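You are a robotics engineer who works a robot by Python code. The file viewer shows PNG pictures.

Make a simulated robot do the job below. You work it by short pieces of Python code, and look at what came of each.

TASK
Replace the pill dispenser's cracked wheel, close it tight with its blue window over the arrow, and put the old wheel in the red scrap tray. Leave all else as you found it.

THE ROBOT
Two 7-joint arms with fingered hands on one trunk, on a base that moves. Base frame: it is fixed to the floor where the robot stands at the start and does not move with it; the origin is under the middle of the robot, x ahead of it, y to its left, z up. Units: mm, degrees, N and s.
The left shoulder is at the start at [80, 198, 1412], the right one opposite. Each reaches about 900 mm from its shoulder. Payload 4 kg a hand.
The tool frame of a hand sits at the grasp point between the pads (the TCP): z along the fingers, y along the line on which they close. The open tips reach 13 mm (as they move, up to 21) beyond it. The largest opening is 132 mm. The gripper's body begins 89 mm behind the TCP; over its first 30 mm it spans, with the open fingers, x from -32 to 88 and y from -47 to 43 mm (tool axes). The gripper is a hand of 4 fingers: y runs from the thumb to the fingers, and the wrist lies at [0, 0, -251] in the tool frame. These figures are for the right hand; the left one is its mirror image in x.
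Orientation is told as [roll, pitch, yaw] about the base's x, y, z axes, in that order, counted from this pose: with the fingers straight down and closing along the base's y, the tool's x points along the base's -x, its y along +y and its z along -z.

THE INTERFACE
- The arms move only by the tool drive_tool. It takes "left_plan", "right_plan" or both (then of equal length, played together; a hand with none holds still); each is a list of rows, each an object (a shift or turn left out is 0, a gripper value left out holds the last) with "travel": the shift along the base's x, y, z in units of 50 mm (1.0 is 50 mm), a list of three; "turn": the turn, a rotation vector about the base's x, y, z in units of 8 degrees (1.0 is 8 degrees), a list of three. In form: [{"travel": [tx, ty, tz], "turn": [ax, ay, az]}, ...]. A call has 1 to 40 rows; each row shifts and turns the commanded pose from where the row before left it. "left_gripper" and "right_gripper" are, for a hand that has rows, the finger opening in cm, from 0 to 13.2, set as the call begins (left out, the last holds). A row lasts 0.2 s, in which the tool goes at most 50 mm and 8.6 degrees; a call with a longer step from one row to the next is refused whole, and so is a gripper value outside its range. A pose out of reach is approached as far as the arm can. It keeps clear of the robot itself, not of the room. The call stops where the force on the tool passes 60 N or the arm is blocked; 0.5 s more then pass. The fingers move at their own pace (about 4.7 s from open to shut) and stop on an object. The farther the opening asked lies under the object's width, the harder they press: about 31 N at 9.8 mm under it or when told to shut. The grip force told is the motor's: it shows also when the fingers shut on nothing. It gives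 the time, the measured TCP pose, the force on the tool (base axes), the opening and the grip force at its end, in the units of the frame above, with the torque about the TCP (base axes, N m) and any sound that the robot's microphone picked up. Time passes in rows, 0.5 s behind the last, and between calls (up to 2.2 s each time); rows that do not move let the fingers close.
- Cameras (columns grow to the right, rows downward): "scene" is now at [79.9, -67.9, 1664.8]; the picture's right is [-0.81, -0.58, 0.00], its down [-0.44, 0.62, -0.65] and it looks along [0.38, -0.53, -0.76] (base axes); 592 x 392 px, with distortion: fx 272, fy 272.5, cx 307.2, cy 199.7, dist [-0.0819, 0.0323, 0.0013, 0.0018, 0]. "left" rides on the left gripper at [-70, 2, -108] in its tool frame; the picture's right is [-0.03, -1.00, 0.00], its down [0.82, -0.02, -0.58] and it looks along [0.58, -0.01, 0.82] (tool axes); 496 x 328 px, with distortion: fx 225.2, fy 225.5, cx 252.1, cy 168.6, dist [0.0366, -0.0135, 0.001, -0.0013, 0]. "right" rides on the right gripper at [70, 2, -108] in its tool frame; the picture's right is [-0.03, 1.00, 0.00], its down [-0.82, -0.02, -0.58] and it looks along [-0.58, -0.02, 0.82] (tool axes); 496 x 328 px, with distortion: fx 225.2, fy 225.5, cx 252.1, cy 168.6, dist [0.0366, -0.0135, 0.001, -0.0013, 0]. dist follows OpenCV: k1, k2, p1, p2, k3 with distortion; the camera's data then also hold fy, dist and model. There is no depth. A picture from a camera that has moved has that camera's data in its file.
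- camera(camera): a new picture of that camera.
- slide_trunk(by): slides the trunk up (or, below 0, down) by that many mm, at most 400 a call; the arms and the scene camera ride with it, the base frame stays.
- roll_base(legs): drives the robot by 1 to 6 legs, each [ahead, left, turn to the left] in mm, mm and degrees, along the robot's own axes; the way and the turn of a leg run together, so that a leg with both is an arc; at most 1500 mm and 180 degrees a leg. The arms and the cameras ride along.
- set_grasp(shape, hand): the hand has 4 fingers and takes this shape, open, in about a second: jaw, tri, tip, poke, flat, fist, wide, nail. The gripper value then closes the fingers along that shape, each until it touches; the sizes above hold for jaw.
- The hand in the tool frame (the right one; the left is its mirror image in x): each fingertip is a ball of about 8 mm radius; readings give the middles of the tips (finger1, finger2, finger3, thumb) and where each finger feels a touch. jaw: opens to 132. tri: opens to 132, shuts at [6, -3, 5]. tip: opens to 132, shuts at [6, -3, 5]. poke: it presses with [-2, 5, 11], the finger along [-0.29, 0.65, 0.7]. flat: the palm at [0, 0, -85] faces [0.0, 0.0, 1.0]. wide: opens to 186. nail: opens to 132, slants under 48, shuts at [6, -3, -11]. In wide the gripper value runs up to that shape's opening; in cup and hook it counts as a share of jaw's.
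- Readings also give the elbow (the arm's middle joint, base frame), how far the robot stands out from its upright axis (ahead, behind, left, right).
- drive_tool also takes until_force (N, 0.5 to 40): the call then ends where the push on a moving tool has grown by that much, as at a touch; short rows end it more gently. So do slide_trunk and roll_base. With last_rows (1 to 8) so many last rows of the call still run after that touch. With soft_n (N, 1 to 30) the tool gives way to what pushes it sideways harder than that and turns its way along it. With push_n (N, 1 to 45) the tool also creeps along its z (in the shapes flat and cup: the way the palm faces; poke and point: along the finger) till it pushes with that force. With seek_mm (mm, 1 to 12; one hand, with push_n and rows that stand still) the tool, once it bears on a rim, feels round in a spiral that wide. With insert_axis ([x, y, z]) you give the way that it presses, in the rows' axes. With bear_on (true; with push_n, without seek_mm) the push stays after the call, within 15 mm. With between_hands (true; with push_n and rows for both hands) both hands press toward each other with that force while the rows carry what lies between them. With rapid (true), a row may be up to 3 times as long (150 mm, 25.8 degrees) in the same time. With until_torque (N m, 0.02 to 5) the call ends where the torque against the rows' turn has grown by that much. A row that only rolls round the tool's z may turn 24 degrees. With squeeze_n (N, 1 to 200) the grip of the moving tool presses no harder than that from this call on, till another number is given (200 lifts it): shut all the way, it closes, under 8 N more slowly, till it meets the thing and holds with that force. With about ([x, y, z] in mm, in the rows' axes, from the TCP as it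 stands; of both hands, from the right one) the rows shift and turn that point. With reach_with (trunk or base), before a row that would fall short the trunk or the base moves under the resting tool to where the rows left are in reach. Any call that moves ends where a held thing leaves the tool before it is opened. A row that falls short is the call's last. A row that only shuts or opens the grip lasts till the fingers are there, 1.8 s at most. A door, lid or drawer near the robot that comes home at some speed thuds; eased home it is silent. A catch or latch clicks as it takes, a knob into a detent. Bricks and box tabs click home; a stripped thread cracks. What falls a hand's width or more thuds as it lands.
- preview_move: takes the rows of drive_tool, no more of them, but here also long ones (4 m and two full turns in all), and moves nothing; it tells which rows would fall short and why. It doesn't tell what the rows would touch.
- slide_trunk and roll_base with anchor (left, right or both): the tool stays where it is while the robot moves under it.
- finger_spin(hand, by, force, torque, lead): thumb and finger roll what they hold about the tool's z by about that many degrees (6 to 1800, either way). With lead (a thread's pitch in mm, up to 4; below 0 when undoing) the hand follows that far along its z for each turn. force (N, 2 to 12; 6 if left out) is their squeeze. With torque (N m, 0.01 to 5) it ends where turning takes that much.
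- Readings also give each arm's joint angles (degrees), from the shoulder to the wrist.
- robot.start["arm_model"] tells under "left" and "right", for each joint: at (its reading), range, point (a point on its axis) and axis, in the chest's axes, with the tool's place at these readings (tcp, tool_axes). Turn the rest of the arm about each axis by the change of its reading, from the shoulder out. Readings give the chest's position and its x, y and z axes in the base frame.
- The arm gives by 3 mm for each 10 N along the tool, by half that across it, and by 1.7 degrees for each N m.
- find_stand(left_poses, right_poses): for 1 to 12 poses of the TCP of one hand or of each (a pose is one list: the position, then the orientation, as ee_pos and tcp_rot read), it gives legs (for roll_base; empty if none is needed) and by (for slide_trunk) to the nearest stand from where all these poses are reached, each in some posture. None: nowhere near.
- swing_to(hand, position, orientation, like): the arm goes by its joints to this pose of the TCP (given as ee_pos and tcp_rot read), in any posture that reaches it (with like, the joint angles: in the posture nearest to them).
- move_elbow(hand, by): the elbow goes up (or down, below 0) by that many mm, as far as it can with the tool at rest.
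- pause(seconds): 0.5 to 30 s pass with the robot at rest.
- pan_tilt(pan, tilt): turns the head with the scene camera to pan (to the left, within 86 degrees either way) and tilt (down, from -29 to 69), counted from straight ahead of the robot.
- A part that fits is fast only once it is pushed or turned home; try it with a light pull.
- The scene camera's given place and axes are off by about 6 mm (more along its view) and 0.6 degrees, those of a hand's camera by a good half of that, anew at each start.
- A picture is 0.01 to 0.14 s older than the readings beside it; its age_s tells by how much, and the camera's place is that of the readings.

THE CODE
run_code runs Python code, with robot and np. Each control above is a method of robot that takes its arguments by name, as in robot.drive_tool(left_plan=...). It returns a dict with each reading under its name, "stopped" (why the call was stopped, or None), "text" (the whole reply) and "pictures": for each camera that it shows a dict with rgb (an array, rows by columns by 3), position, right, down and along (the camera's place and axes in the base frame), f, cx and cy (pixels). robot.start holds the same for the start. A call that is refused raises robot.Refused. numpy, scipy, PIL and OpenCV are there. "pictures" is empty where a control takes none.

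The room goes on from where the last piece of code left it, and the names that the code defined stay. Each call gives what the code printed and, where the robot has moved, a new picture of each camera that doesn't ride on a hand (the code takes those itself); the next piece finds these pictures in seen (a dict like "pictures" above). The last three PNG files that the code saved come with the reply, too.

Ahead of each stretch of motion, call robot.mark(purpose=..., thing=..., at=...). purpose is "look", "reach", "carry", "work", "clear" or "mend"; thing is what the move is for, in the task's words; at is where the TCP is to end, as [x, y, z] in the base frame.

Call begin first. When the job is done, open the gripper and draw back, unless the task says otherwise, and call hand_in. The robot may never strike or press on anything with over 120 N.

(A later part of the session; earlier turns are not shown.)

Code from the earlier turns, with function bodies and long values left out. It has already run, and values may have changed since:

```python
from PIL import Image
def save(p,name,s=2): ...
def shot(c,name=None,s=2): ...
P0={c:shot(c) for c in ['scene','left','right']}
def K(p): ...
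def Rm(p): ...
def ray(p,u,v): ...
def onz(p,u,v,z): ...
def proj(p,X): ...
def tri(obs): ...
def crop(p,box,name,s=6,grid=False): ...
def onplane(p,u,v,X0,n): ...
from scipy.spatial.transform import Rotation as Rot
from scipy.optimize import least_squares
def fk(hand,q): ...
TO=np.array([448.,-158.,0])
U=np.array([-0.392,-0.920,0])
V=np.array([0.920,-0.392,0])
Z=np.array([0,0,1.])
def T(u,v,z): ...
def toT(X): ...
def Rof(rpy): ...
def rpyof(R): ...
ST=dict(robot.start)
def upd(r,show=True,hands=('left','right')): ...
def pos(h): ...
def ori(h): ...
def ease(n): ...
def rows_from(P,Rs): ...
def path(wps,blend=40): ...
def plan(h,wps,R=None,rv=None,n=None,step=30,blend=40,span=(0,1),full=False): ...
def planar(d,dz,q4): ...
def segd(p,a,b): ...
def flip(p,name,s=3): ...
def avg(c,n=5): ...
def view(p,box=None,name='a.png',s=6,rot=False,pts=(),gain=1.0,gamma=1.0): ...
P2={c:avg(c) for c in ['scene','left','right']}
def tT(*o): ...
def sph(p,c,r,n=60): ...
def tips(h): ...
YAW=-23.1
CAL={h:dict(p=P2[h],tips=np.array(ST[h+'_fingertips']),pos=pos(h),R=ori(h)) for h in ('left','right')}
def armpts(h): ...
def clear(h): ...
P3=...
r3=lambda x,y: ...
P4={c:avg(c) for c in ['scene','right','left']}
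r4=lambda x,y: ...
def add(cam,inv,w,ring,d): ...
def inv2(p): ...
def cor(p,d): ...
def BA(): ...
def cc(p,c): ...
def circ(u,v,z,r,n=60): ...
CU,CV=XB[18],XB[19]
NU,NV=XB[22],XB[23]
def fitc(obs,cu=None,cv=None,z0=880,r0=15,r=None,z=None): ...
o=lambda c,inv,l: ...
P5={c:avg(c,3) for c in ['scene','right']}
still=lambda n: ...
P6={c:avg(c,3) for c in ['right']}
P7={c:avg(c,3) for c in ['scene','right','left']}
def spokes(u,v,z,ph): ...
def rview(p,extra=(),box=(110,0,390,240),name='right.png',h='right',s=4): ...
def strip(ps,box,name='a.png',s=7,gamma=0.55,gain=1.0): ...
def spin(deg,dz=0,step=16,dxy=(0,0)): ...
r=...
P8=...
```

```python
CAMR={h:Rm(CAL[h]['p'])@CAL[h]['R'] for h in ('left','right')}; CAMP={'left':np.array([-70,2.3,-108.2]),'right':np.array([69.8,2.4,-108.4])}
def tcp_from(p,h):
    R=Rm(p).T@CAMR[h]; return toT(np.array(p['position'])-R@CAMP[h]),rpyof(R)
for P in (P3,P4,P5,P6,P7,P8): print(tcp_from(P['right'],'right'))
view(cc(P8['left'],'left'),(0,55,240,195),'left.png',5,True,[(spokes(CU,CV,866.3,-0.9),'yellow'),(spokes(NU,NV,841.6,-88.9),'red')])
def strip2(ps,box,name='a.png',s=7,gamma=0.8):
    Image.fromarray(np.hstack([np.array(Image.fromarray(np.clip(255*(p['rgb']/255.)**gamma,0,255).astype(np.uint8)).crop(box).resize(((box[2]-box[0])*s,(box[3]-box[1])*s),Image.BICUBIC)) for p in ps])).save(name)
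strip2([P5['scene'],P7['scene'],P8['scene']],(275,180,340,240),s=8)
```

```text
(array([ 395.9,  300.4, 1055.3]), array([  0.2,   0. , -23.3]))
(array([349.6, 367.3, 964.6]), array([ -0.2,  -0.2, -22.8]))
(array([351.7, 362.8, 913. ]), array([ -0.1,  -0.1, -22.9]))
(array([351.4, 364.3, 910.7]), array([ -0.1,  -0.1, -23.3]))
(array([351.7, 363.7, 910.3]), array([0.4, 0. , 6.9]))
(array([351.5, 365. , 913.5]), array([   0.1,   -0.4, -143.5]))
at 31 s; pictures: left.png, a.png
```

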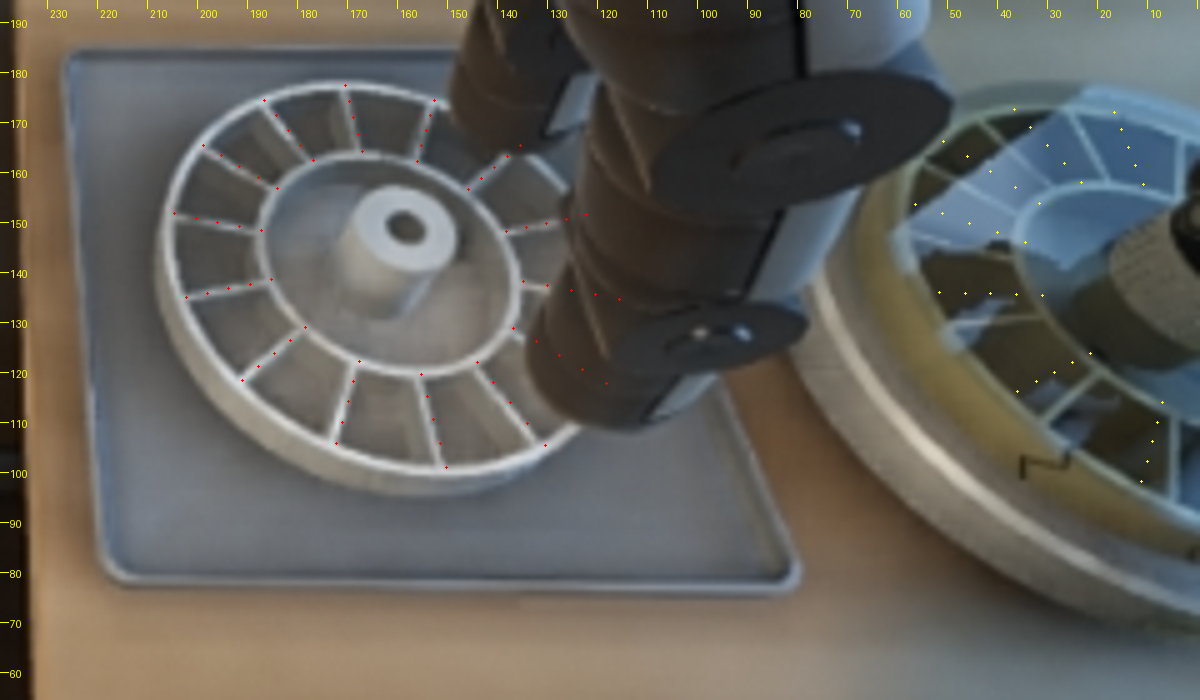

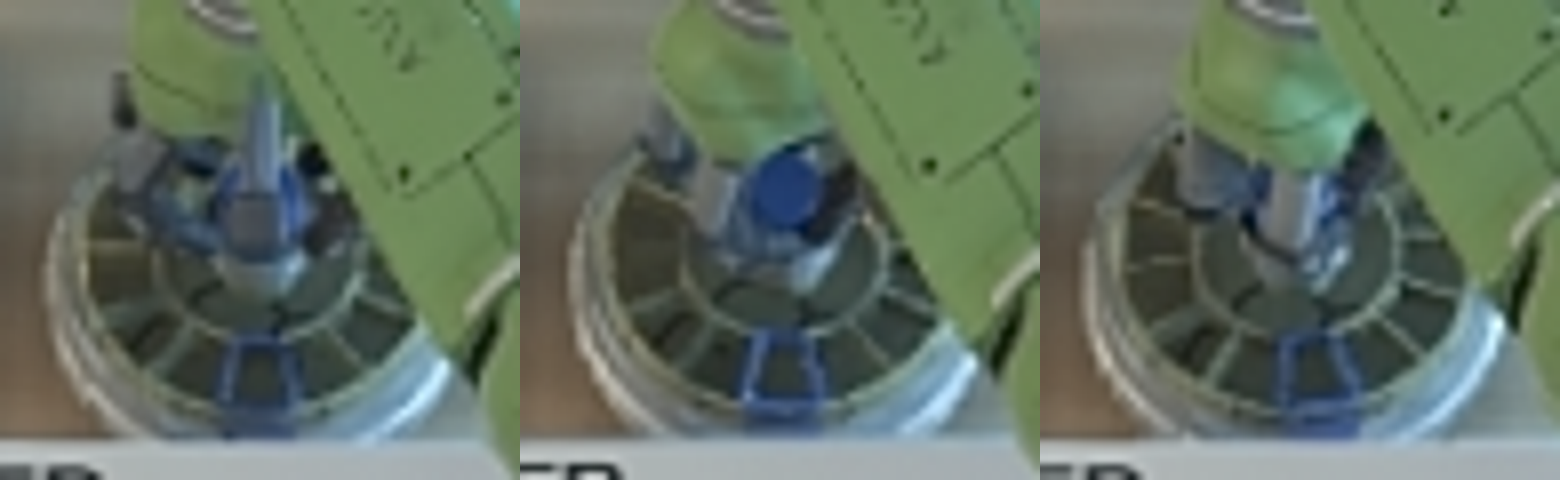

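```python
from scipy.ndimage import map_coordinates, gaussian_filter
def samp(img,uv): return map_coordinates(img,[uv[...,1],uv[...,0]],order=1,mode='nearest')
def wheel_model():
    P=[];Tn=[]
    for k in range(14):
        a=np.radians(k*360/14)
        for rr in np.linspace(49,68,6): P.append([rr*np.cos(a),rr*np.sin(a),0]);Tn.append([np.cos(a),np.sin(a),0])
        for f in (.25,.42,.58,.75):
            b=np.radians((k+f)*360/14)
            for rr in (43.4,73.75): P.append([rr*np.cos(b),rr*np.sin(b),0]);Tn.append([-np.sin(b),np.cos(b),0])
    return np.array(P),np.array(Tn)
WM,WT=wheel_model(); TB=np.array([U,V,Z])
def place(x,P):
    R=Rot.from_euler('z',x[3],degrees=True).as_matrix()
    if len(x)>4: R=Rot.from_rotvec(np.radians([x[4],x[5],0])).as_matrix()@R
    return TO+(P@R.T+np.array(x[:3]))@TB
def fitwheel(q,x0,fixz=False,thr=6):
    g=gaussian_filter(q['rgb'][...,1].astype(float),0.6); x=np.array(x0,float)
    for w in (5,4,3,2,2):
        uv=proj(q,place(x,WM)); t=proj(q,place(x,WM+WT))-uv; t/=np.linalg.norm(t,axis=1)[:,None]; nn=np.c_[-t[:,1],t[:,0]]
        s=np.arange(-w,w+.01,.1); f=lambda o:samp(g,uv[:,None]+(s+o)[None,:,None]*nn[:,None])
        hw=float(np.clip(1.0*q['f']/np.linalg.norm(place(x,np.zeros((1,3)))[0]-q['position']),0.6,2))
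        c=(f(-hw/2)+f(0)+f(hw/2))/3; l,rr=f(-hw-1.2),f(hw+1.2); sc=c-(l+rr)/2-0.25*abs(l-rr); i=sc.argmax(1)
        H,W=g.shape; ok=(sc.max(1)>thr)&(i>0)&(i<len(s)-1)&(uv[:,0]>4)&(uv[:,0]<W-5)&(uv[:,1]>4)&(uv[:,1]<H-5)
        m=uv+s[i][:,None]*nn
        so=least_squares(lambda y:np.r_[((proj(q,place(y,WM[ok]))-m[ok])*nn[ok]).sum(1),(y[2]-x0[2])*(100 if fixz else 0)],x,loss='cauchy',f_scale=0.5 if w<4 else 1.5); x=so.x
    return x.round(2),int(ok.sum()),round(float(np.median(abs(so.fun))),2)
def fitedge(q,chan,x0,r,w0=4,thr=3,sign=1,arc=None,freer=False,fixz=False):
    g=gaussian_filter(chan,0.6); a=np.linspace(0,2*np.pi,90,endpoint=False) if arc is None else np.radians(np.linspace(*arc,70))
    M=np.c_[np.cos(a),np.sin(a),0*a]; x=np.r_[x0,r].astype(float); pl=lambda y,M,e=0:TO+(M*(y[3]+e)+y[:3])@TB
    for w in (w0,2,1.5):
        uv=proj(q,pl(x,M)); t=proj(q,pl(x,M)+np.c_[-M[:,1],M[:,0],M[:,2]]@TB*.1)-uv; t/=np.linalg.norm(t,axis=1)[:,None]; nn=np.c_[-t[:,1],t[:,0]]
        nn*=np.sign(((proj(q,pl(x,M,.1))-uv)*nn).sum(1))[:,None]
        s=np.arange(-w,w+.01,.1); f=lambda o:samp(g,uv[:,None]+(s+o)[None,:,None]*nn[:,None]); sc=f(-.6)-f(.6); sc=abs(sc) if sign==0 else sign*sc; i=sc.argmax(1)
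        ok=(sc.max(1)>thr)&(i>0)&(i<len(s)-1); m=uv+s[i][:,None]*nn
        so=least_squares(lambda y:np.r_[((proj(q,pl(y,M[ok]))-m[ok])*nn[ok]).sum(1),(y[3]-r)*(0 if freer else 100),(y[2]-x0[2])*(100 if fixz else 0)],x,loss='soft_l1',f_scale=0.3); x=so.x
    return x.round(2),int(ok.sum()),round(float(np.median(abs(so.fun))),2)
np.set_printoptions(precision=2)
for P,ph in ((P3,-1),(P4,-1),(P5,-1),(P6,-1),(P7,-1),(P8,8)):
    q=cc(P['right'],'right'); w=fitwheel(q,[CU,CV,866.3,ph]); t=tcp_from(P['right'],'right')[0]; print(w,'tcp-wheel',t-w[0][:3], fitwheel(q,list(w[0])+[0,0])[0])
for P,ph in ((P2,-1),(P7,-1),(P8,8)):
    q=cc(P['left'],'left'); print(fitwheel(q,[CU,CV,866.3,ph],True),fitwheel(q,[NU,NV,841.6,-88.9],True))
```

```text
(array([352.65, 361.81, 869.28,  -0.98]), 186, 0.29) tcp-wheel [ 43.27 -61.41 185.98] [352.66 361.82 869.26  -0.93  -0.01   0.22]
(array([352.65, 362.88, 866.53,  -0.91]), 162, 0.59) tcp-wheel [-3.04  4.46 98.09] [352.72 363.1  865.66  -0.94  -0.88  -0.06]
(array([351.93, 362.74, 867.31,  -0.93]), 110, 0.6) tcp-wheel [-0.22  0.05 45.67] [352.02 362.68 867.54  -0.83   0.47   0.57]
(array([352.77, 363.73, 866.28,  -1.03]), 109, 0.46) tcp-wheel [-1.34  0.54 44.4 ] [353.01 363.72 866.36  -0.99   0.55   0.38]
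(array([353.69, 364.13, 865.04,  -1.12]), 107, 0.5) tcp-wheel [-1.95 -0.45 45.25] [353.86 364.38 865.13  -1.47   1.22  -0.37]
(array([349.94, 363.52, 868.22,   7.18]), 119, 0.4) tcp-wheel [ 1.51  1.48 45.25] [349.88 363.5  868.54   7.14  -0.44  -0.52]
(array([351.68, 362.87, 866.3 ,  -1.07]), 97, 0.2) (array([124.16, 386.65, 841.6 , -89.01]), 174, 0.3)
(array([350.96, 362.51, 866.3 ,  -0.8 ]), 88, 0.29) (array([122.78, 386.09, 841.6 , -89.09]), 173, 0.3)
(array([347.87, 362.16, 866.3 ,   7.22]), 92, 0.3) (array([122.74, 385.96, 841.6 , -89.11]), 173, 0.21)
at 31 s; pictures: none, as the robot has not moved
```

```python
OFF=np.array([0.55,-2.0,0])
YC=216.4
def yawnow(h='right',near=None):
    y=ST[h+'_tcp_rot'][2]; near=YC if near is None else near; return y+360*round((near-y)/360)
def spinto(y1,c1,z1,off=OFF,step=16,lead=0,h='right',y0=None):
    y0=yawnow(h) if y0 is None else y0; n=max(2,int(np.ceil(abs(y1-y0)/step))); e=ease(n)
    c0=pos(h)+Rof([0,0,y0])@off; c1=c0.copy() if c1 is None else T(c1[0],c1[1],c0[2]); c1[2]=c0[2] if z1 is None else z1
    Rs=[Rof([0,0,y0+(y1-y0)*x]) for x in e]; P=np.array([c0+(c1-c0)*x-R@off for x,R in zip(e,Rs)])
    return still(lead)+rows_from(P,Rs)
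def blue(p): a=p['rgb'].astype(float); return a[...,2]-(a[...,0]+a[...,1])/2
def gray(p): return p['rgb'].astype(float).mean(2)
r=upd(robot.drive_tool(right_plan=spinto(-55,(350,363.3),915,lead=4),right_gripper=3.0),hands=['right']); YC=-55; print(clear('right'))
P9={c:avg(c,4) for c in ['scene','right','left']}
q=cc(P9['right'],'right'); w=fitwheel(q,[350,363,866.3,7]); print(w,tcp_from(P9['right'],'right'),fitwheel(cc(P9['left'],'left'),[349,363,866.3,7],True))
nt=fitedge(q,blue(q),[*w[0][:2],920],14,arc=(-30,150),fixz=True); print(nt)
rview(P9['right'],[(circ(*w[0][:2],919,14),'yellow'),(spokes(*w[0]),'yellow')])
strip([P5['right'],P9['right']],(208,95,284,195))
```

```text
t 36.1 stopped: None
right pos [647.3, -620.5, 917.8] T [347.4 364.7 917.8] rot [0.0, 0.0, -54.8] F [-0.8, -0.4, -1.0] M [0.01, -0.01, 0.0] w 30.4 g 0.0 q [-23.6, 9.6, 41.5, 43.3, 141.3, 115.9, 106.5] elbT [ 473.   81. 1184.]
   right_touch : [None, None, None, [15.0, -18.2, 5.9]]
   right joints allow a turn about the tool's z of : [70.0, -280.0]
66
(array([346.98, 356.21, 867.75,   7.33]), 115, 0.36) (array([347.15, 364.48, 918.37]), array([ -0.14,   0.03, -54.8 ])) (array([344.51, 356.24, 866.3 ,   7.37]), 92, 0.21)
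(array([346.75, 356.45, 920.  ,  14.  ]), 63, 0.32)
at 36 s; pictures: scene, right.png, a.png
```

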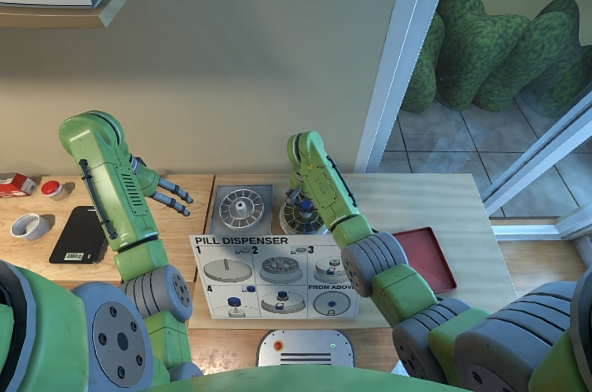

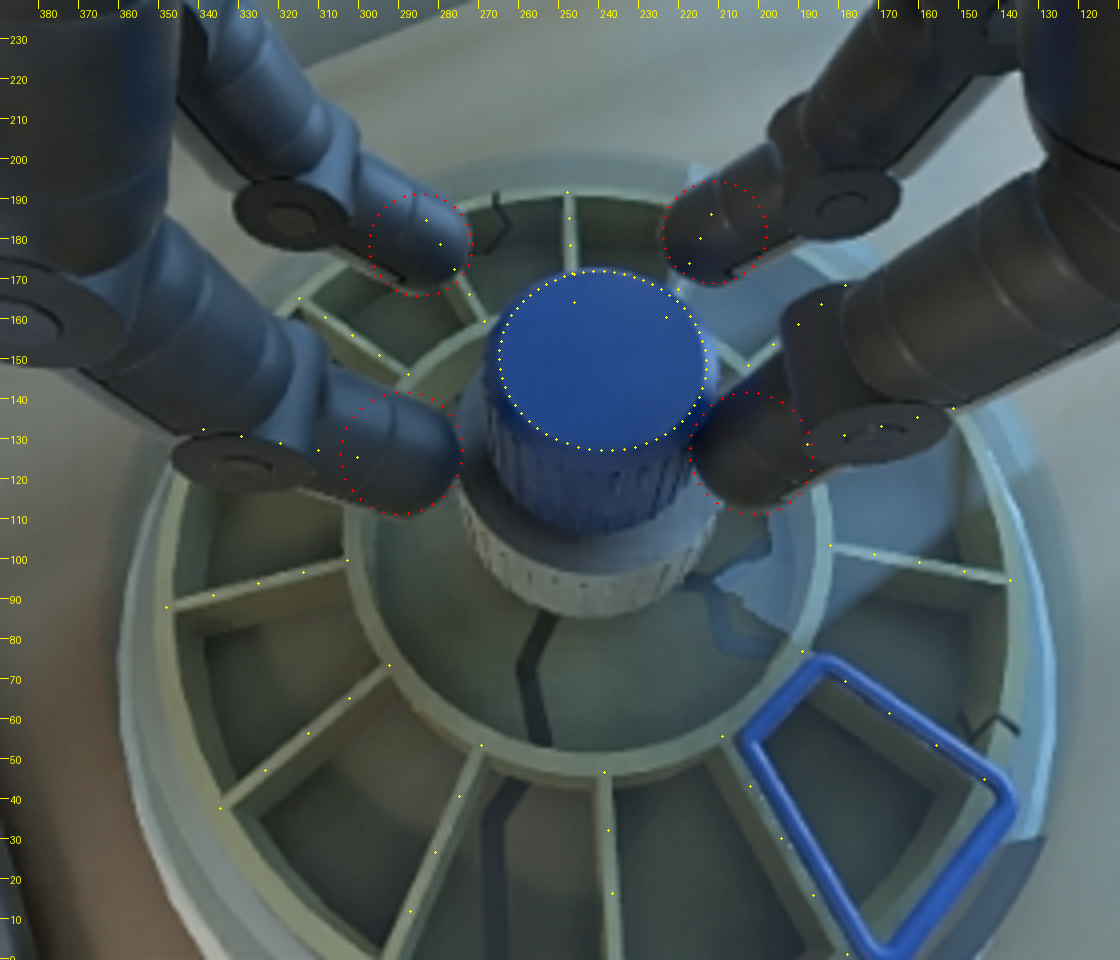

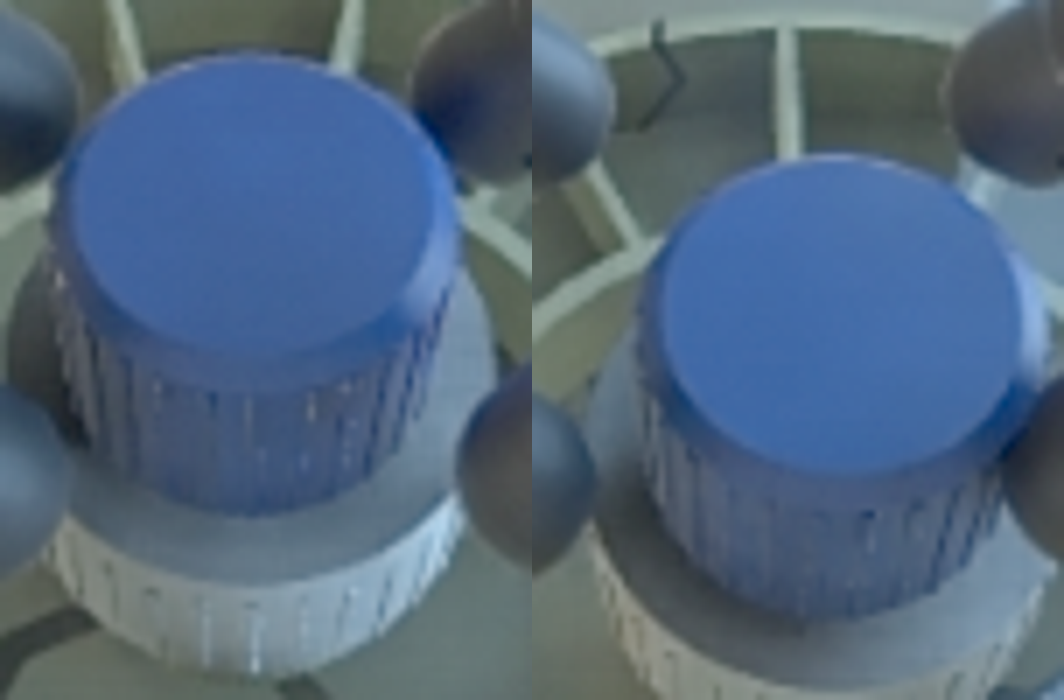

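```python
def settle(h='right'):
    p=robot.camera(camera=h)['pictures'][h]; t,rpy=tcp_from(p,h); ST[h+'_ee_pos']=T(*t).round(1).tolist(); ST[h+'_tcp_rot']=rpy.round(2).tolist(); return t
settle()
CU,CV,PH=346.9,356.3,7.3
Rr=Rof([0,0,-55]); r=upd(robot.drive_tool(right_plan=plan('right',[T(CU,CV,914.5)-Rr@OFF*0.7],R=Rr,n=3)),hands=['right']); print(settle())
r=upd(robot.drive_tool(right_plan=still(2),right_gripper=0,squeeze_n=15),hands=['right']); print(r['right_fingertips'],settle())
r=upd(robot.drive_tool(right_plan=spinto(170,None,None,step=9),push_n=3),hands=['right']); YC=170; print(clear('right'),settle())
P10={c:avg(c,4) for c in ['right','left']}
q=cc(P10['right'],'right'); w=fitwheel(q,[CU,CV,866.3,PH]); print(w,fitwheel(cc(P10['left'],'left'),[CU-2,CV,866.3,PH],True))
rview(P10['right'],[(circ(*w[0][:2],919,14),'yellow'),(spokes(*w[0]),'yellow')])
strip([P6['right'],P8['right'],P10['right']],(208,90,284,195))
```

```text
t 37.1 stopped: None
right pos [642.2, -617.1, 914.2] T [346.2 358.6 914.2] rot [0.0, -0.1, -54.7] F [-1.2, 0.9, -0.3] M [-0.01, 0.0, 0.0] w 29.1 g 0.0 q [-24.0, 8.6, 40.6, 45.5, 141.1, 116.2, 106.6] elbT [ 468.   75. 1177.]
   right joints allow a turn about the tool's z of : [70.0, -290.0]
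[346.98 360.86 914.07]
t 39.6 stopped: None
right pos [641.6, -617.4, 913.5] T [346.8 358.2 913.5] rot [-0.1, 0.0, -54.7] F [-0.5, -2.4, 0.1] M [0.05, 0.05, 0.0] w 8.5 g 10.6 q [-24.0, 8.7, 40.5, 45.5, 141.1, 116.3, 106.6] elbT [ 468.   75. 1177.]
   left_mean force : [0.03, 0.02, 0.02]
   right_mean force : [-0.49, -0.27, 0.09]
   right_touch : [[13.9, 6.2, 5.6], [-15.4, 2.3, 3.5], [-13.9, -6.3, 3.9], [14.9, -11.4, 4.8]]
   right joints allow a turn about the tool's z of : [70.0, -290.0]
[[17.7, 10.8, 5.0], [-18.6, 3.3, 4.1], [-17.9, -8.2, 4.0], [19.5, -14.5, 4.8]] [346.25 359.54 913.74]
t 45.1 stopped: None
right pos [636.9, -619.1, 913.1] T [350.2 354.5 913.1] rot [0.0, 0.1, 170.2] F [-7.3, 0.7, 2.3] M [-0.03, -0.08, -0.05] w 9.9 g 15.4 q [-23.8, 3.5, 59.2, 24.9, 146.5, 105.9, -113.3] elbT [ 470.   74. 1211.]
   right_touch : [[15.6, 6.8, 5.2], [-13.9, 1.8, 3.8], [-14.7, -4.9, 3.7], [15.2, -11.1, 3.8]]
   right joints allow a turn about the tool's z of : [290.0, -60.0]
83 [347.68 356.04 911.97]
(array([345.44, 357.21, 866.27,   7.14]), 117, 0.35) (array([348.2 , 358.38, 866.3 ,   7.29]), 100, 0.28)
at 45 s; pictures: scene, right.png, a.png
```

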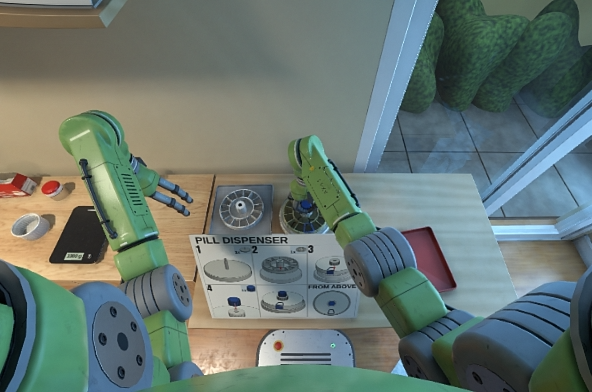

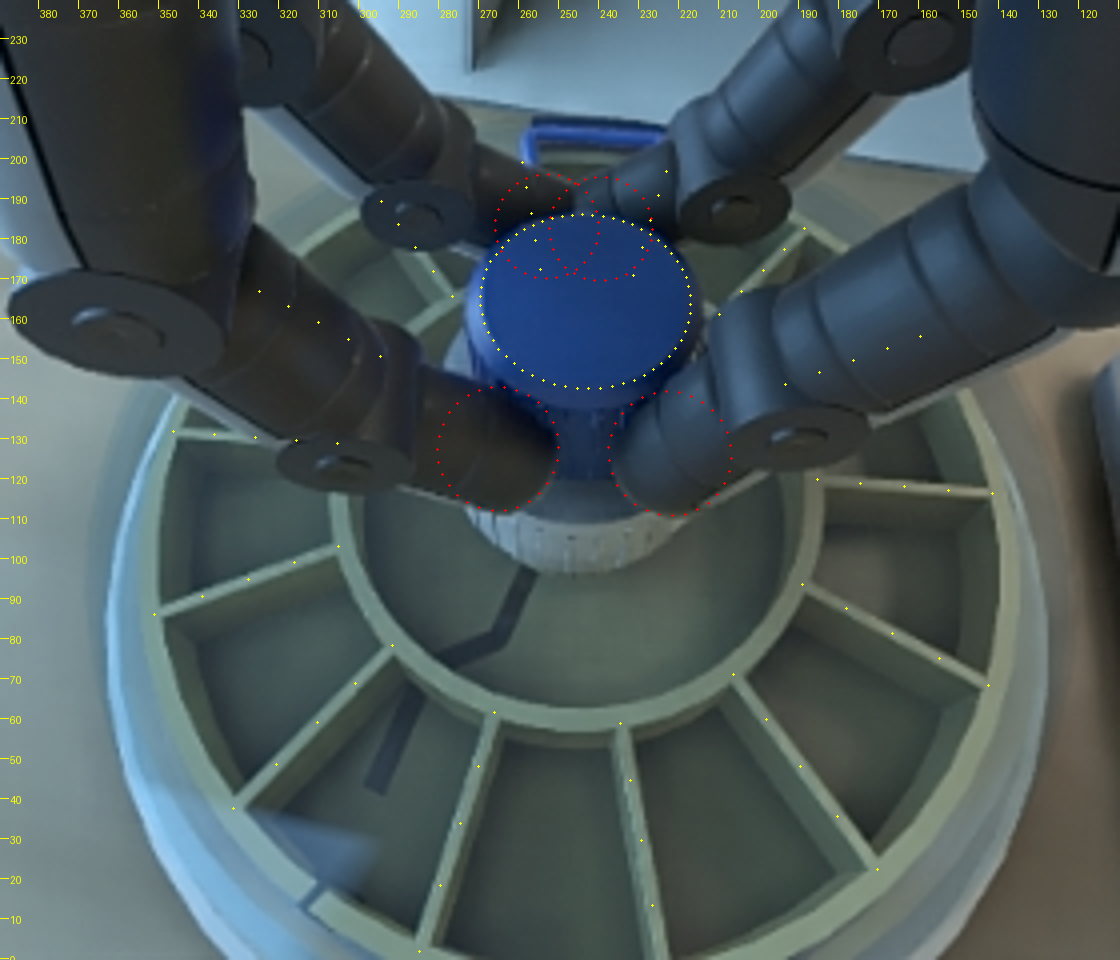

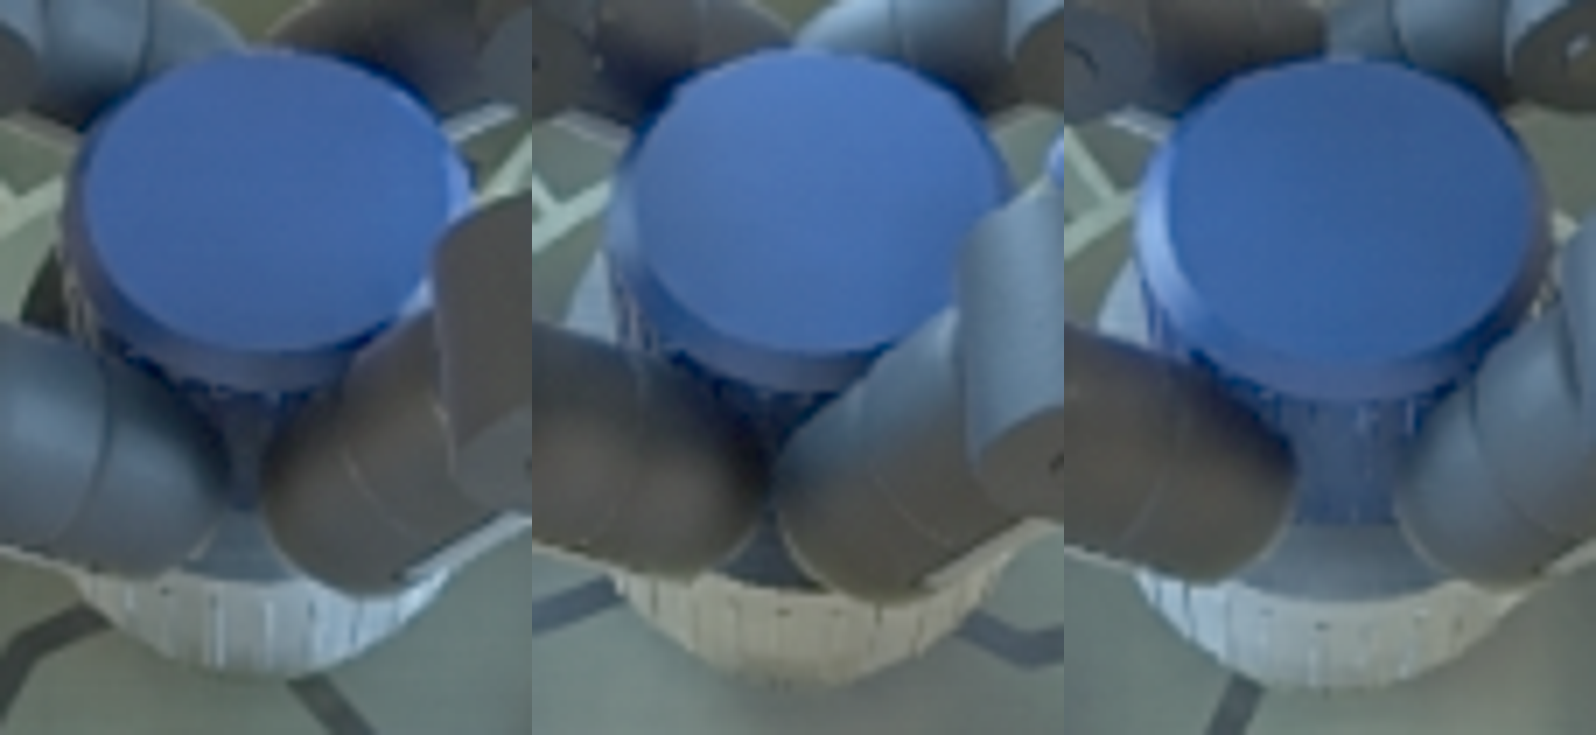

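```python
def nutfit(p,w0,zg=919):
    q=cc(p,'right'); w=fitwheel(q,w0)[0]
    e=fitedge(q,blue(q),[w[0],w[1],zg+w[2]-866.3],14,arc=np.array([30,150])+tcp_from(p,'right')[1][2]-YAW,fixz=True)[0]
    o=toT(q['position']); d=e[:3]-o; t=(w[:2]-o[:2])@d[:2]/(d[:2]@d[:2]); return q,w,e,o+t*d
ims=[]
for nm,P,w0 in (('P4',P4,[352.6,362.9,866.5,-1]),('P5',P5,[352,362.7,867,-1]),('P6',P6,[352.8,363.7,866.3,-1]),('P7',P7,[353.7,364,865,-1]),('P8',P8,[350,363.5,868,7.2]),('P9',P9,[347,356.2,867.7,7.3]),('P10',P10,[345.4,357.2,866.3,7.1])):
    q,w,e,X=nutfit(P['right'],w0); yw=tcp_from(P['right'],'right')[1][2]; print(nm,yw.round(1),w,X,'height over wheel',round(X[2]-w[2],2))
    an=np.radians(-90+yw-YAW+np.arange(-75,75,0.125)); zz=X[2]-np.arange(0,24,0.2)
    G=TO+np.stack(np.broadcast_arrays(X[0]+16.1*np.cos(an)[None],X[1]+16.1*np.sin(an)[None],zz[:,None]),-1)@TB
    uv=proj(q,G.reshape(-1,3)).reshape(len(zz),len(an),2); im=map_coordinates(gray(q),[uv[...,1],uv[...,0]],order=3)
    im=np.clip(128+400*(im/gaussian_filter(im,(10,40))-1),0,255); im[:4,40::80]=255; im[-2:]=0; ims.append(im)
Image.fromarray(np.vstack(ims).astype(np.uint8)).save('a.png')
```

```text
P4 -22.8 [352.66 362.87 866.54  -0.91] [352.55 362.88 920.01] height over wheel 53.47
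P5 -22.9 [351.93 362.74 867.3   -0.92] [351.69 362.76 918.76] height over wheel 51.46
P6 -23.3 [352.77 363.73 866.3   -1.03] [352.74 363.73 917.71] height over wheel 51.41
P7 6.9 [353.69 364.14 865.04  -1.12] [353.4 364.  917.5] height over wheel 52.46
P8 -143.5 [349.94 363.52 868.23   7.17] [349.98 363.58 920.81] height over wheel 52.58
P9 -54.8 [346.98 356.21 867.71   7.33] [346.82 356.35 919.91] height over wheel 52.2
P10 170.1 [345.43 357.21 866.27   7.14] [345.7  357.24 919.75] height over wheel 53.48
at 45 s; pictures: a.png
```

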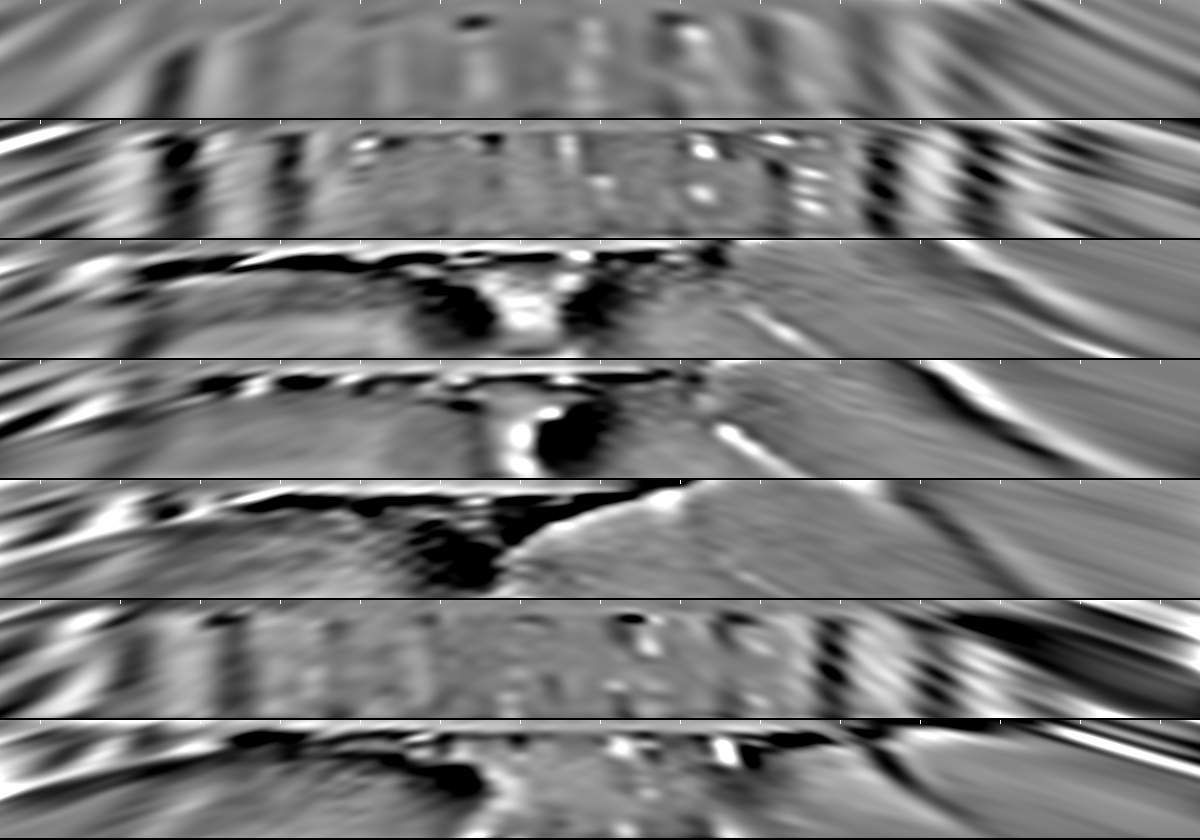

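```python
def brief(r,h='right'):
    upd(r,False); print('t',r['clock'],r['stopped'],'T',toT(ST[h+'_ee_pos']).round(1),ST[h+'_tcp_rot'],'F',r.get(h+'_mean force',ST[h+'_force']),'M',ST[h+'_wrist_torque'],'w',ST[h+'_width'],'g',ST[h+'_gripper_force'],'q4,7',ST[h+'_joint angles'][3],ST[h+'_joint angles'][6],'clr',clear(h))
    for k in r:
        if k not in robot.start and 'mean' not in k and 'allow' not in k: print('    ',k,':',r[k])
    return r
def look(w0=None,z=866.5):
    global CU,CV,PH
    p=avg('right',3); q,w,e,X=nutfit(p,[CU,CV,z,PH],NUTZ); t=settle()
    CU,CV,PH=w[0],w[1],w[3]; print('   wheel',w,'nut over wheel',round(X[2]-w[2],2),'tcp-wheel',t-w[:3]); return p,w,X
NUTZ=921; CU,CV,PH=346.5,357.5,7.2
r=brief(robot.drive_tool(right_plan=[dict(travel=[0,0,1/50])]*2+still(3)))
p,w,X=look()
if r['right_mean force'][2]<-1.2:
    r=brief(robot.drive_tool(right_plan=spinto(-35,None,916,off=OFF*0.7,step=10,lead=5),right_gripper=4.2)); YC=-35
    p,w,X=look()
rview(p,[(circ(*X,14),'yellow'),(spokes(*w),'yellow')])
```

```text
t 46.1 None T [350.1 354.6 913.3] [0.0, 0.0, 170.2] F [-5.02, 0.3, 0.28] M [-0.04, -0.12, -0.02] w 9.9 g 15.2 q4,7 24.9 -113.4 clr 85
     right_touch : [[15.3, 7.0, 4.8], [-13.8, 0.8, 3.9], [-12.9, -5.2, 4.6], [15.1, -10.3, 3.7]]
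   wheel [345.48 357.24 866.35   7.11] nut over wheel 53.02 tcp-wheel [ 2.22 -1.09 45.84]
at 46 s; pictures: scene, right.png
```

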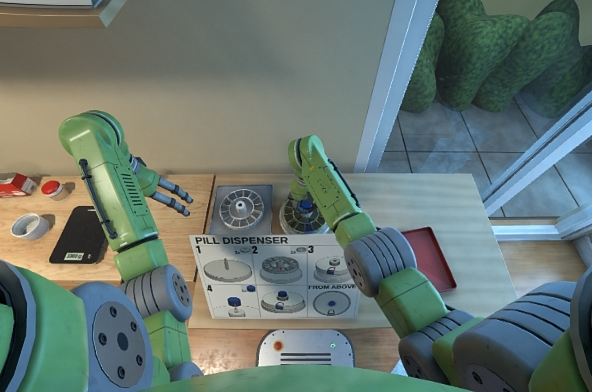

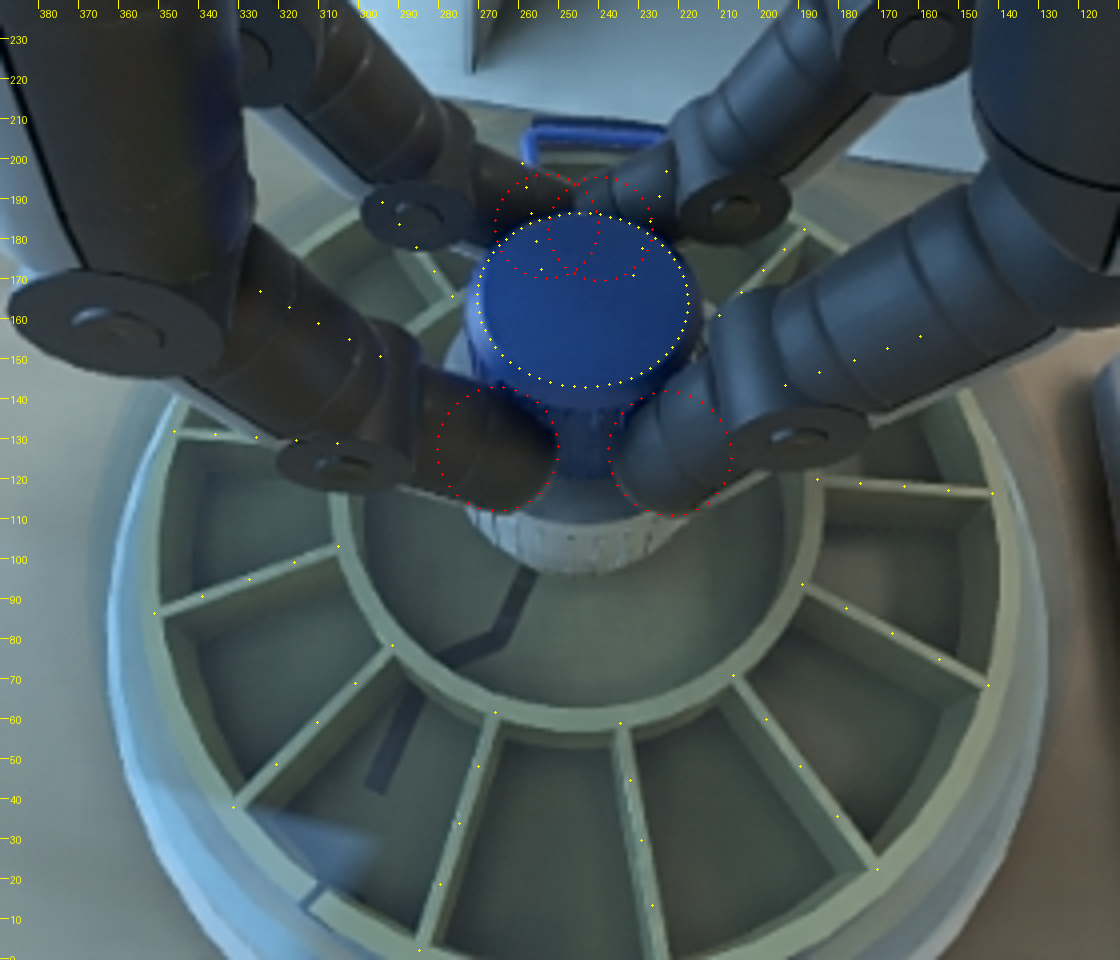

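```python
r=brief(robot.drive_tool(right_plan=[dict(travel=[0,0,1/50])]*6,until_force=2.5))
p,w,X=look()
rview(p,[(circ(*X,14),'yellow'),(spokes(*w),'yellow')])
```

```text
t 47.4 stopped in row 4 (right hand): the force on the tool changed by as much as was asked; the commanded pose now lies on the row's line, as far along as the tool got T [350.2 354.5 913.2] [0.1, 0.1, 170.4] F [-3.2, 0.3, 0.3] M [-0.04, -0.12, -0.03] w 9.9 g 15.2 q4,7 25.0 -113.5 clr 85
     right_touch : [[15.5, 7.1, 5.3], [-13.1, 1.4, 3.5], [-13.9, -5.6, 2.8], [14.3, -10.9, 3.3]]
     stopped in row 4 (right hand) : the force on the tool changed by as much as was asked; the commanded pose now lies on the row's line, as far along as the tool got
   wheel [345.98 357.67 866.98   7.16] nut over wheel 52.96 tcp-wheel [ 2.22 -1.18 45.78]
at 47 s; pictures: scene, right.png
```

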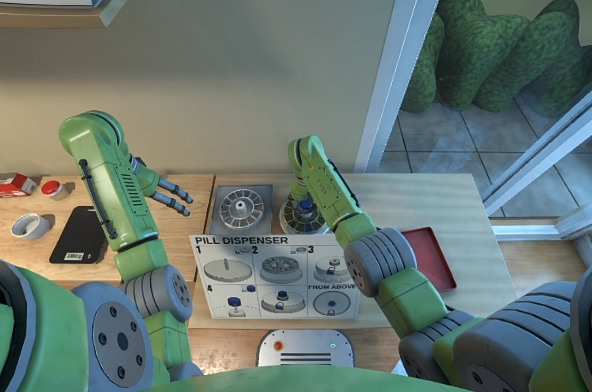

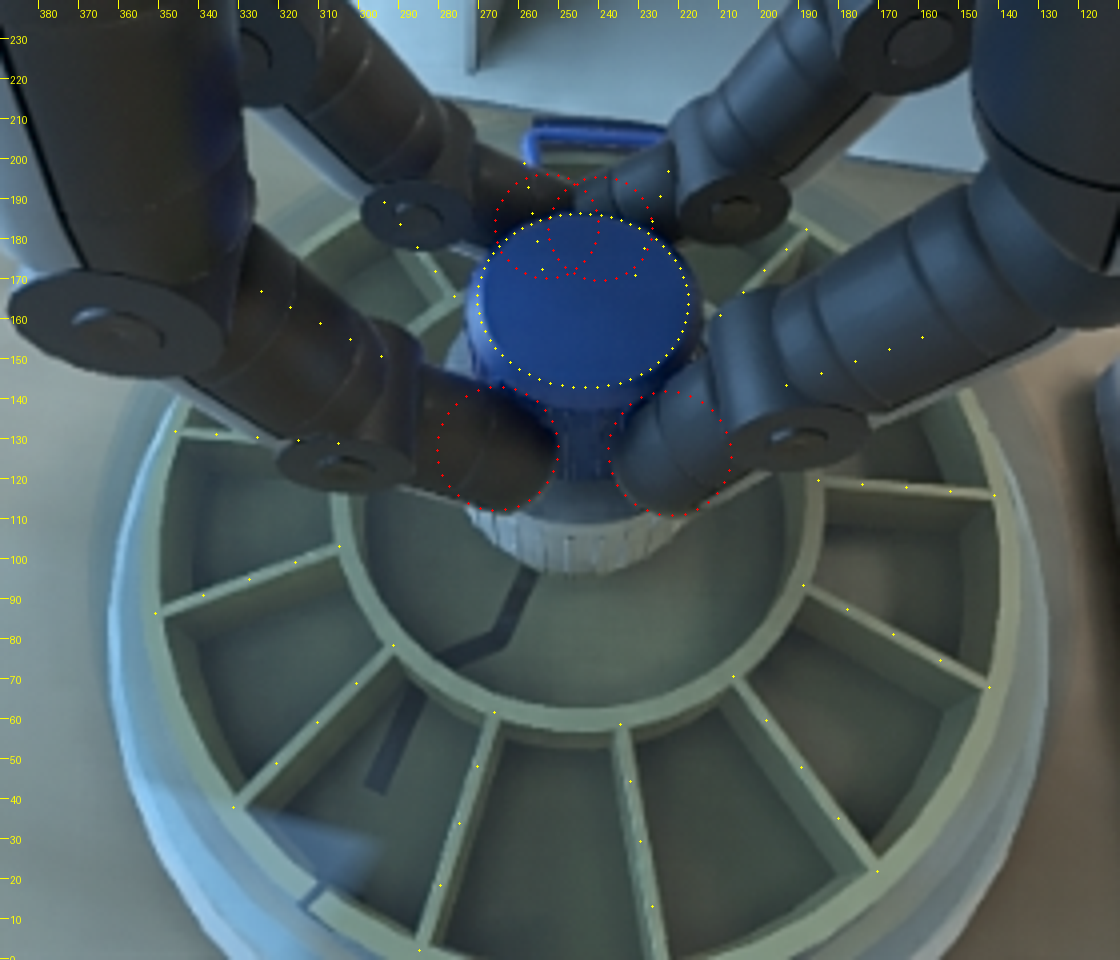

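```python
r=brief(robot.drive_tool(right_plan=spinto(-35,None,None,off=OFF*0.7,step=10,lead=5),right_gripper=4.2)); YC=-35
p,w,X=look()
rview(p,[(circ(*X,14),'yellow'),(spokes(*w),'yellow')])
```

```text
t 53.6 None T [344.8 357.5 913. ] [-0.1, 0.2, -35.5] F [-0.5, -1.0, 0.5] M [0.01, 0.01, 0.0] w 43.8 g 0.1 q4,7 49.6 86.6 clr 57
   wheel [347.53 356.96 866.17   7.26] nut over wheel 52.51 tcp-wheel [-1.68  1.23 45.57]
at 54 s; pictures: scene, right.png
```

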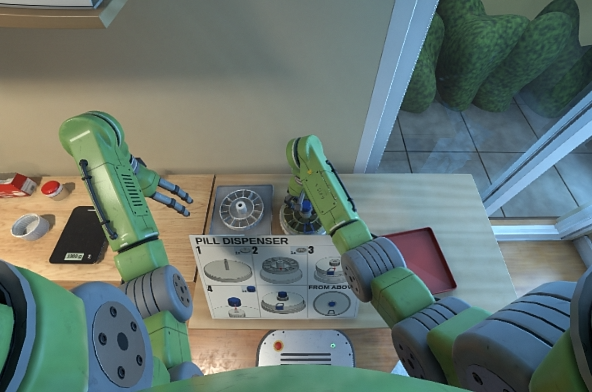

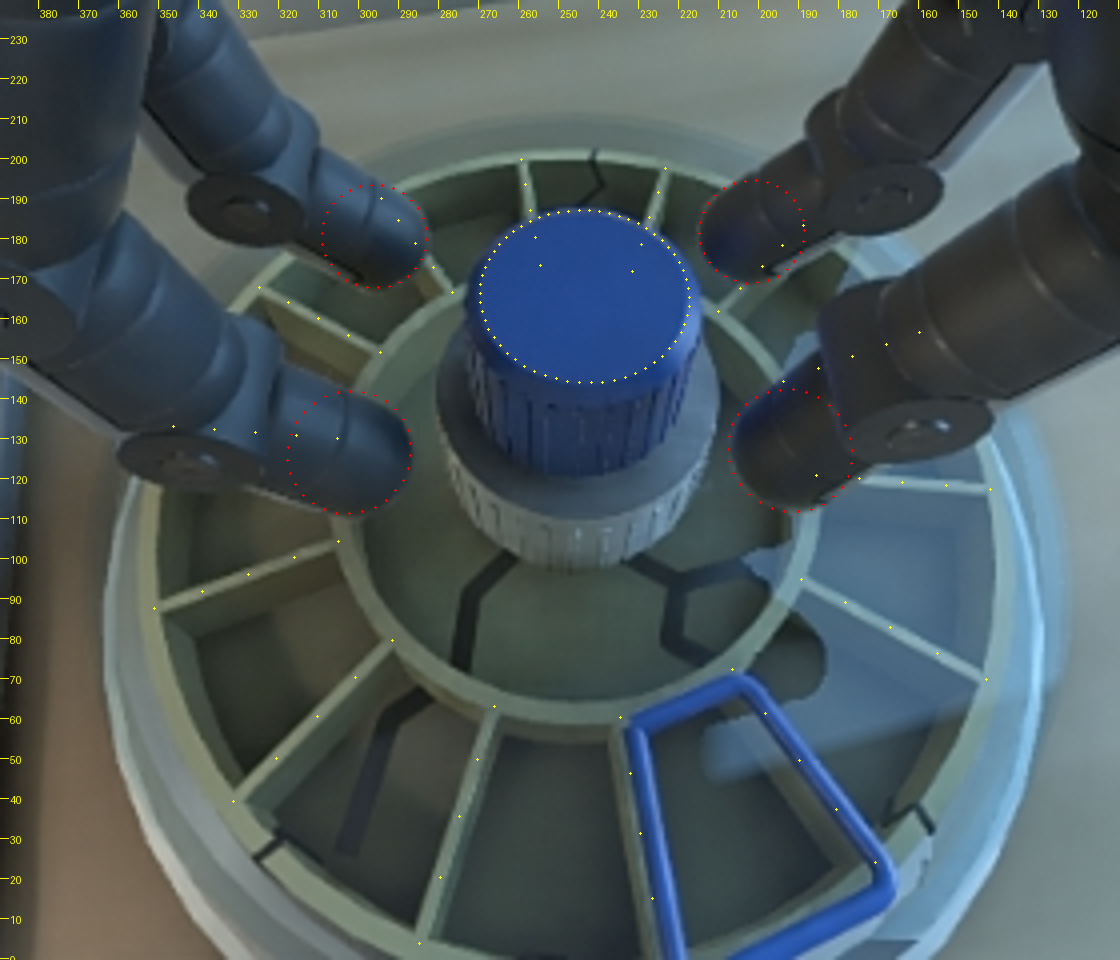

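```python
view(P0['right'],(265,125,325,205),'a.png',10,True,gamma=0.7)
r=brief(robot.move_elbow(hand='right',by=30))
p,w,X=look()
def centre_rows(w,h_over,off=OFF,n=2):
    d=T(w[0],w[1],w[2]+h_over)-ori('right')@off-pos('right'); print('   corr',(TB@d).round(1)); return [dict(travel=(d/50/n).tolist()) for _ in range(n)]
r=brief(robot.drive_tool(right_plan=centre_rows(w,46.5,OFF*0.8),right_gripper=0,squeeze_n=15)); settle()
r=brief(robot.drive_tool(right_plan=spinto(195,None,None,step=11),push_n=1.5)); YC=195
r=brief(robot.drive_tool(right_plan=[dict(travel=[0,0,1.5/50])]*5,until_force=3))
p,w,X=look()
rview(p,[(circ(*X,14),'yellow'),(spokes(*w),'yellow')])
```

```text
t 54.9 None T [345.1 357.8 913.4] [-0.1, 0.0, -35.2] F [-0.2, -0.4, -0.3] M [0.0, 0.03, -0.01] w 43.8 g 0.1 q4,7 44.1 87.8 clr 63
   wheel [347.24 357.2  867.03   7.21] nut over wheel 52.57 tcp-wheel [-1.46  1.73 45.86]
   corr [ 0.  -1.   0.6]
t 58.0 None T [345.3 357.3 912.9] [-0.2, 0.1, -35.2] F [2.3, -0.8, -0.4] M [-0.02, 0.0, 0.02] w 9.6 g 11.4 q4,7 44.3 87.8 clr 63
     right_touch : [[14.2, 8.8, 3.6], [-14.2, 3.7, 4.1], [-14.1, -4.6, 5.6], [14.5, -9.1, 3.7]]
t 62.7 None T [349.7 356.  911.7] [-0.1, -0.3, -165.1] F [-0.1, 1.6, 2.4] M [-0.01, -0.03, -0.03] w 9.6 g 15.5 q4,7 22.2 -137.5 clr 87
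     right_touch : [[13.9, 7.9, 4.5], [-13.6, 2.7, 3.4], [-14.1, -5.5, 4.8], [14.7, -9.2, 5.1]]
t 63.8 stopped in row 3 (right hand): the force on the tool changed by as much as was asked; the commanded pose now lies on the row's line, as far along as the tool got T [349.5 355.8 912.9] [-0.1, -0.3, -165.2] F [-1.5, -0.3, 0.5] M [0.02, -0.02, -0.02] w 9.5 g 10.7 q4,7 22.3 -137.5 clr 89
     right_touch : [[14.6, 8.0, 3.8], [-13.5, 3.1, 4.4], [-13.7, -5.8, 4.8], [15.2, -9.4, 4.2]]
     stopped in row 3 (right hand) : the force on the tool changed by as much as was asked; the commanded pose now lies on the row's line, as far along as the tool got
   wheel [345.84 357.81 867.41   7.12] nut over wheel 53.98 tcp-wheel [ 1.87 -0.06 46.15]
at 64 s; pictures: scene, a.png, right.png
```

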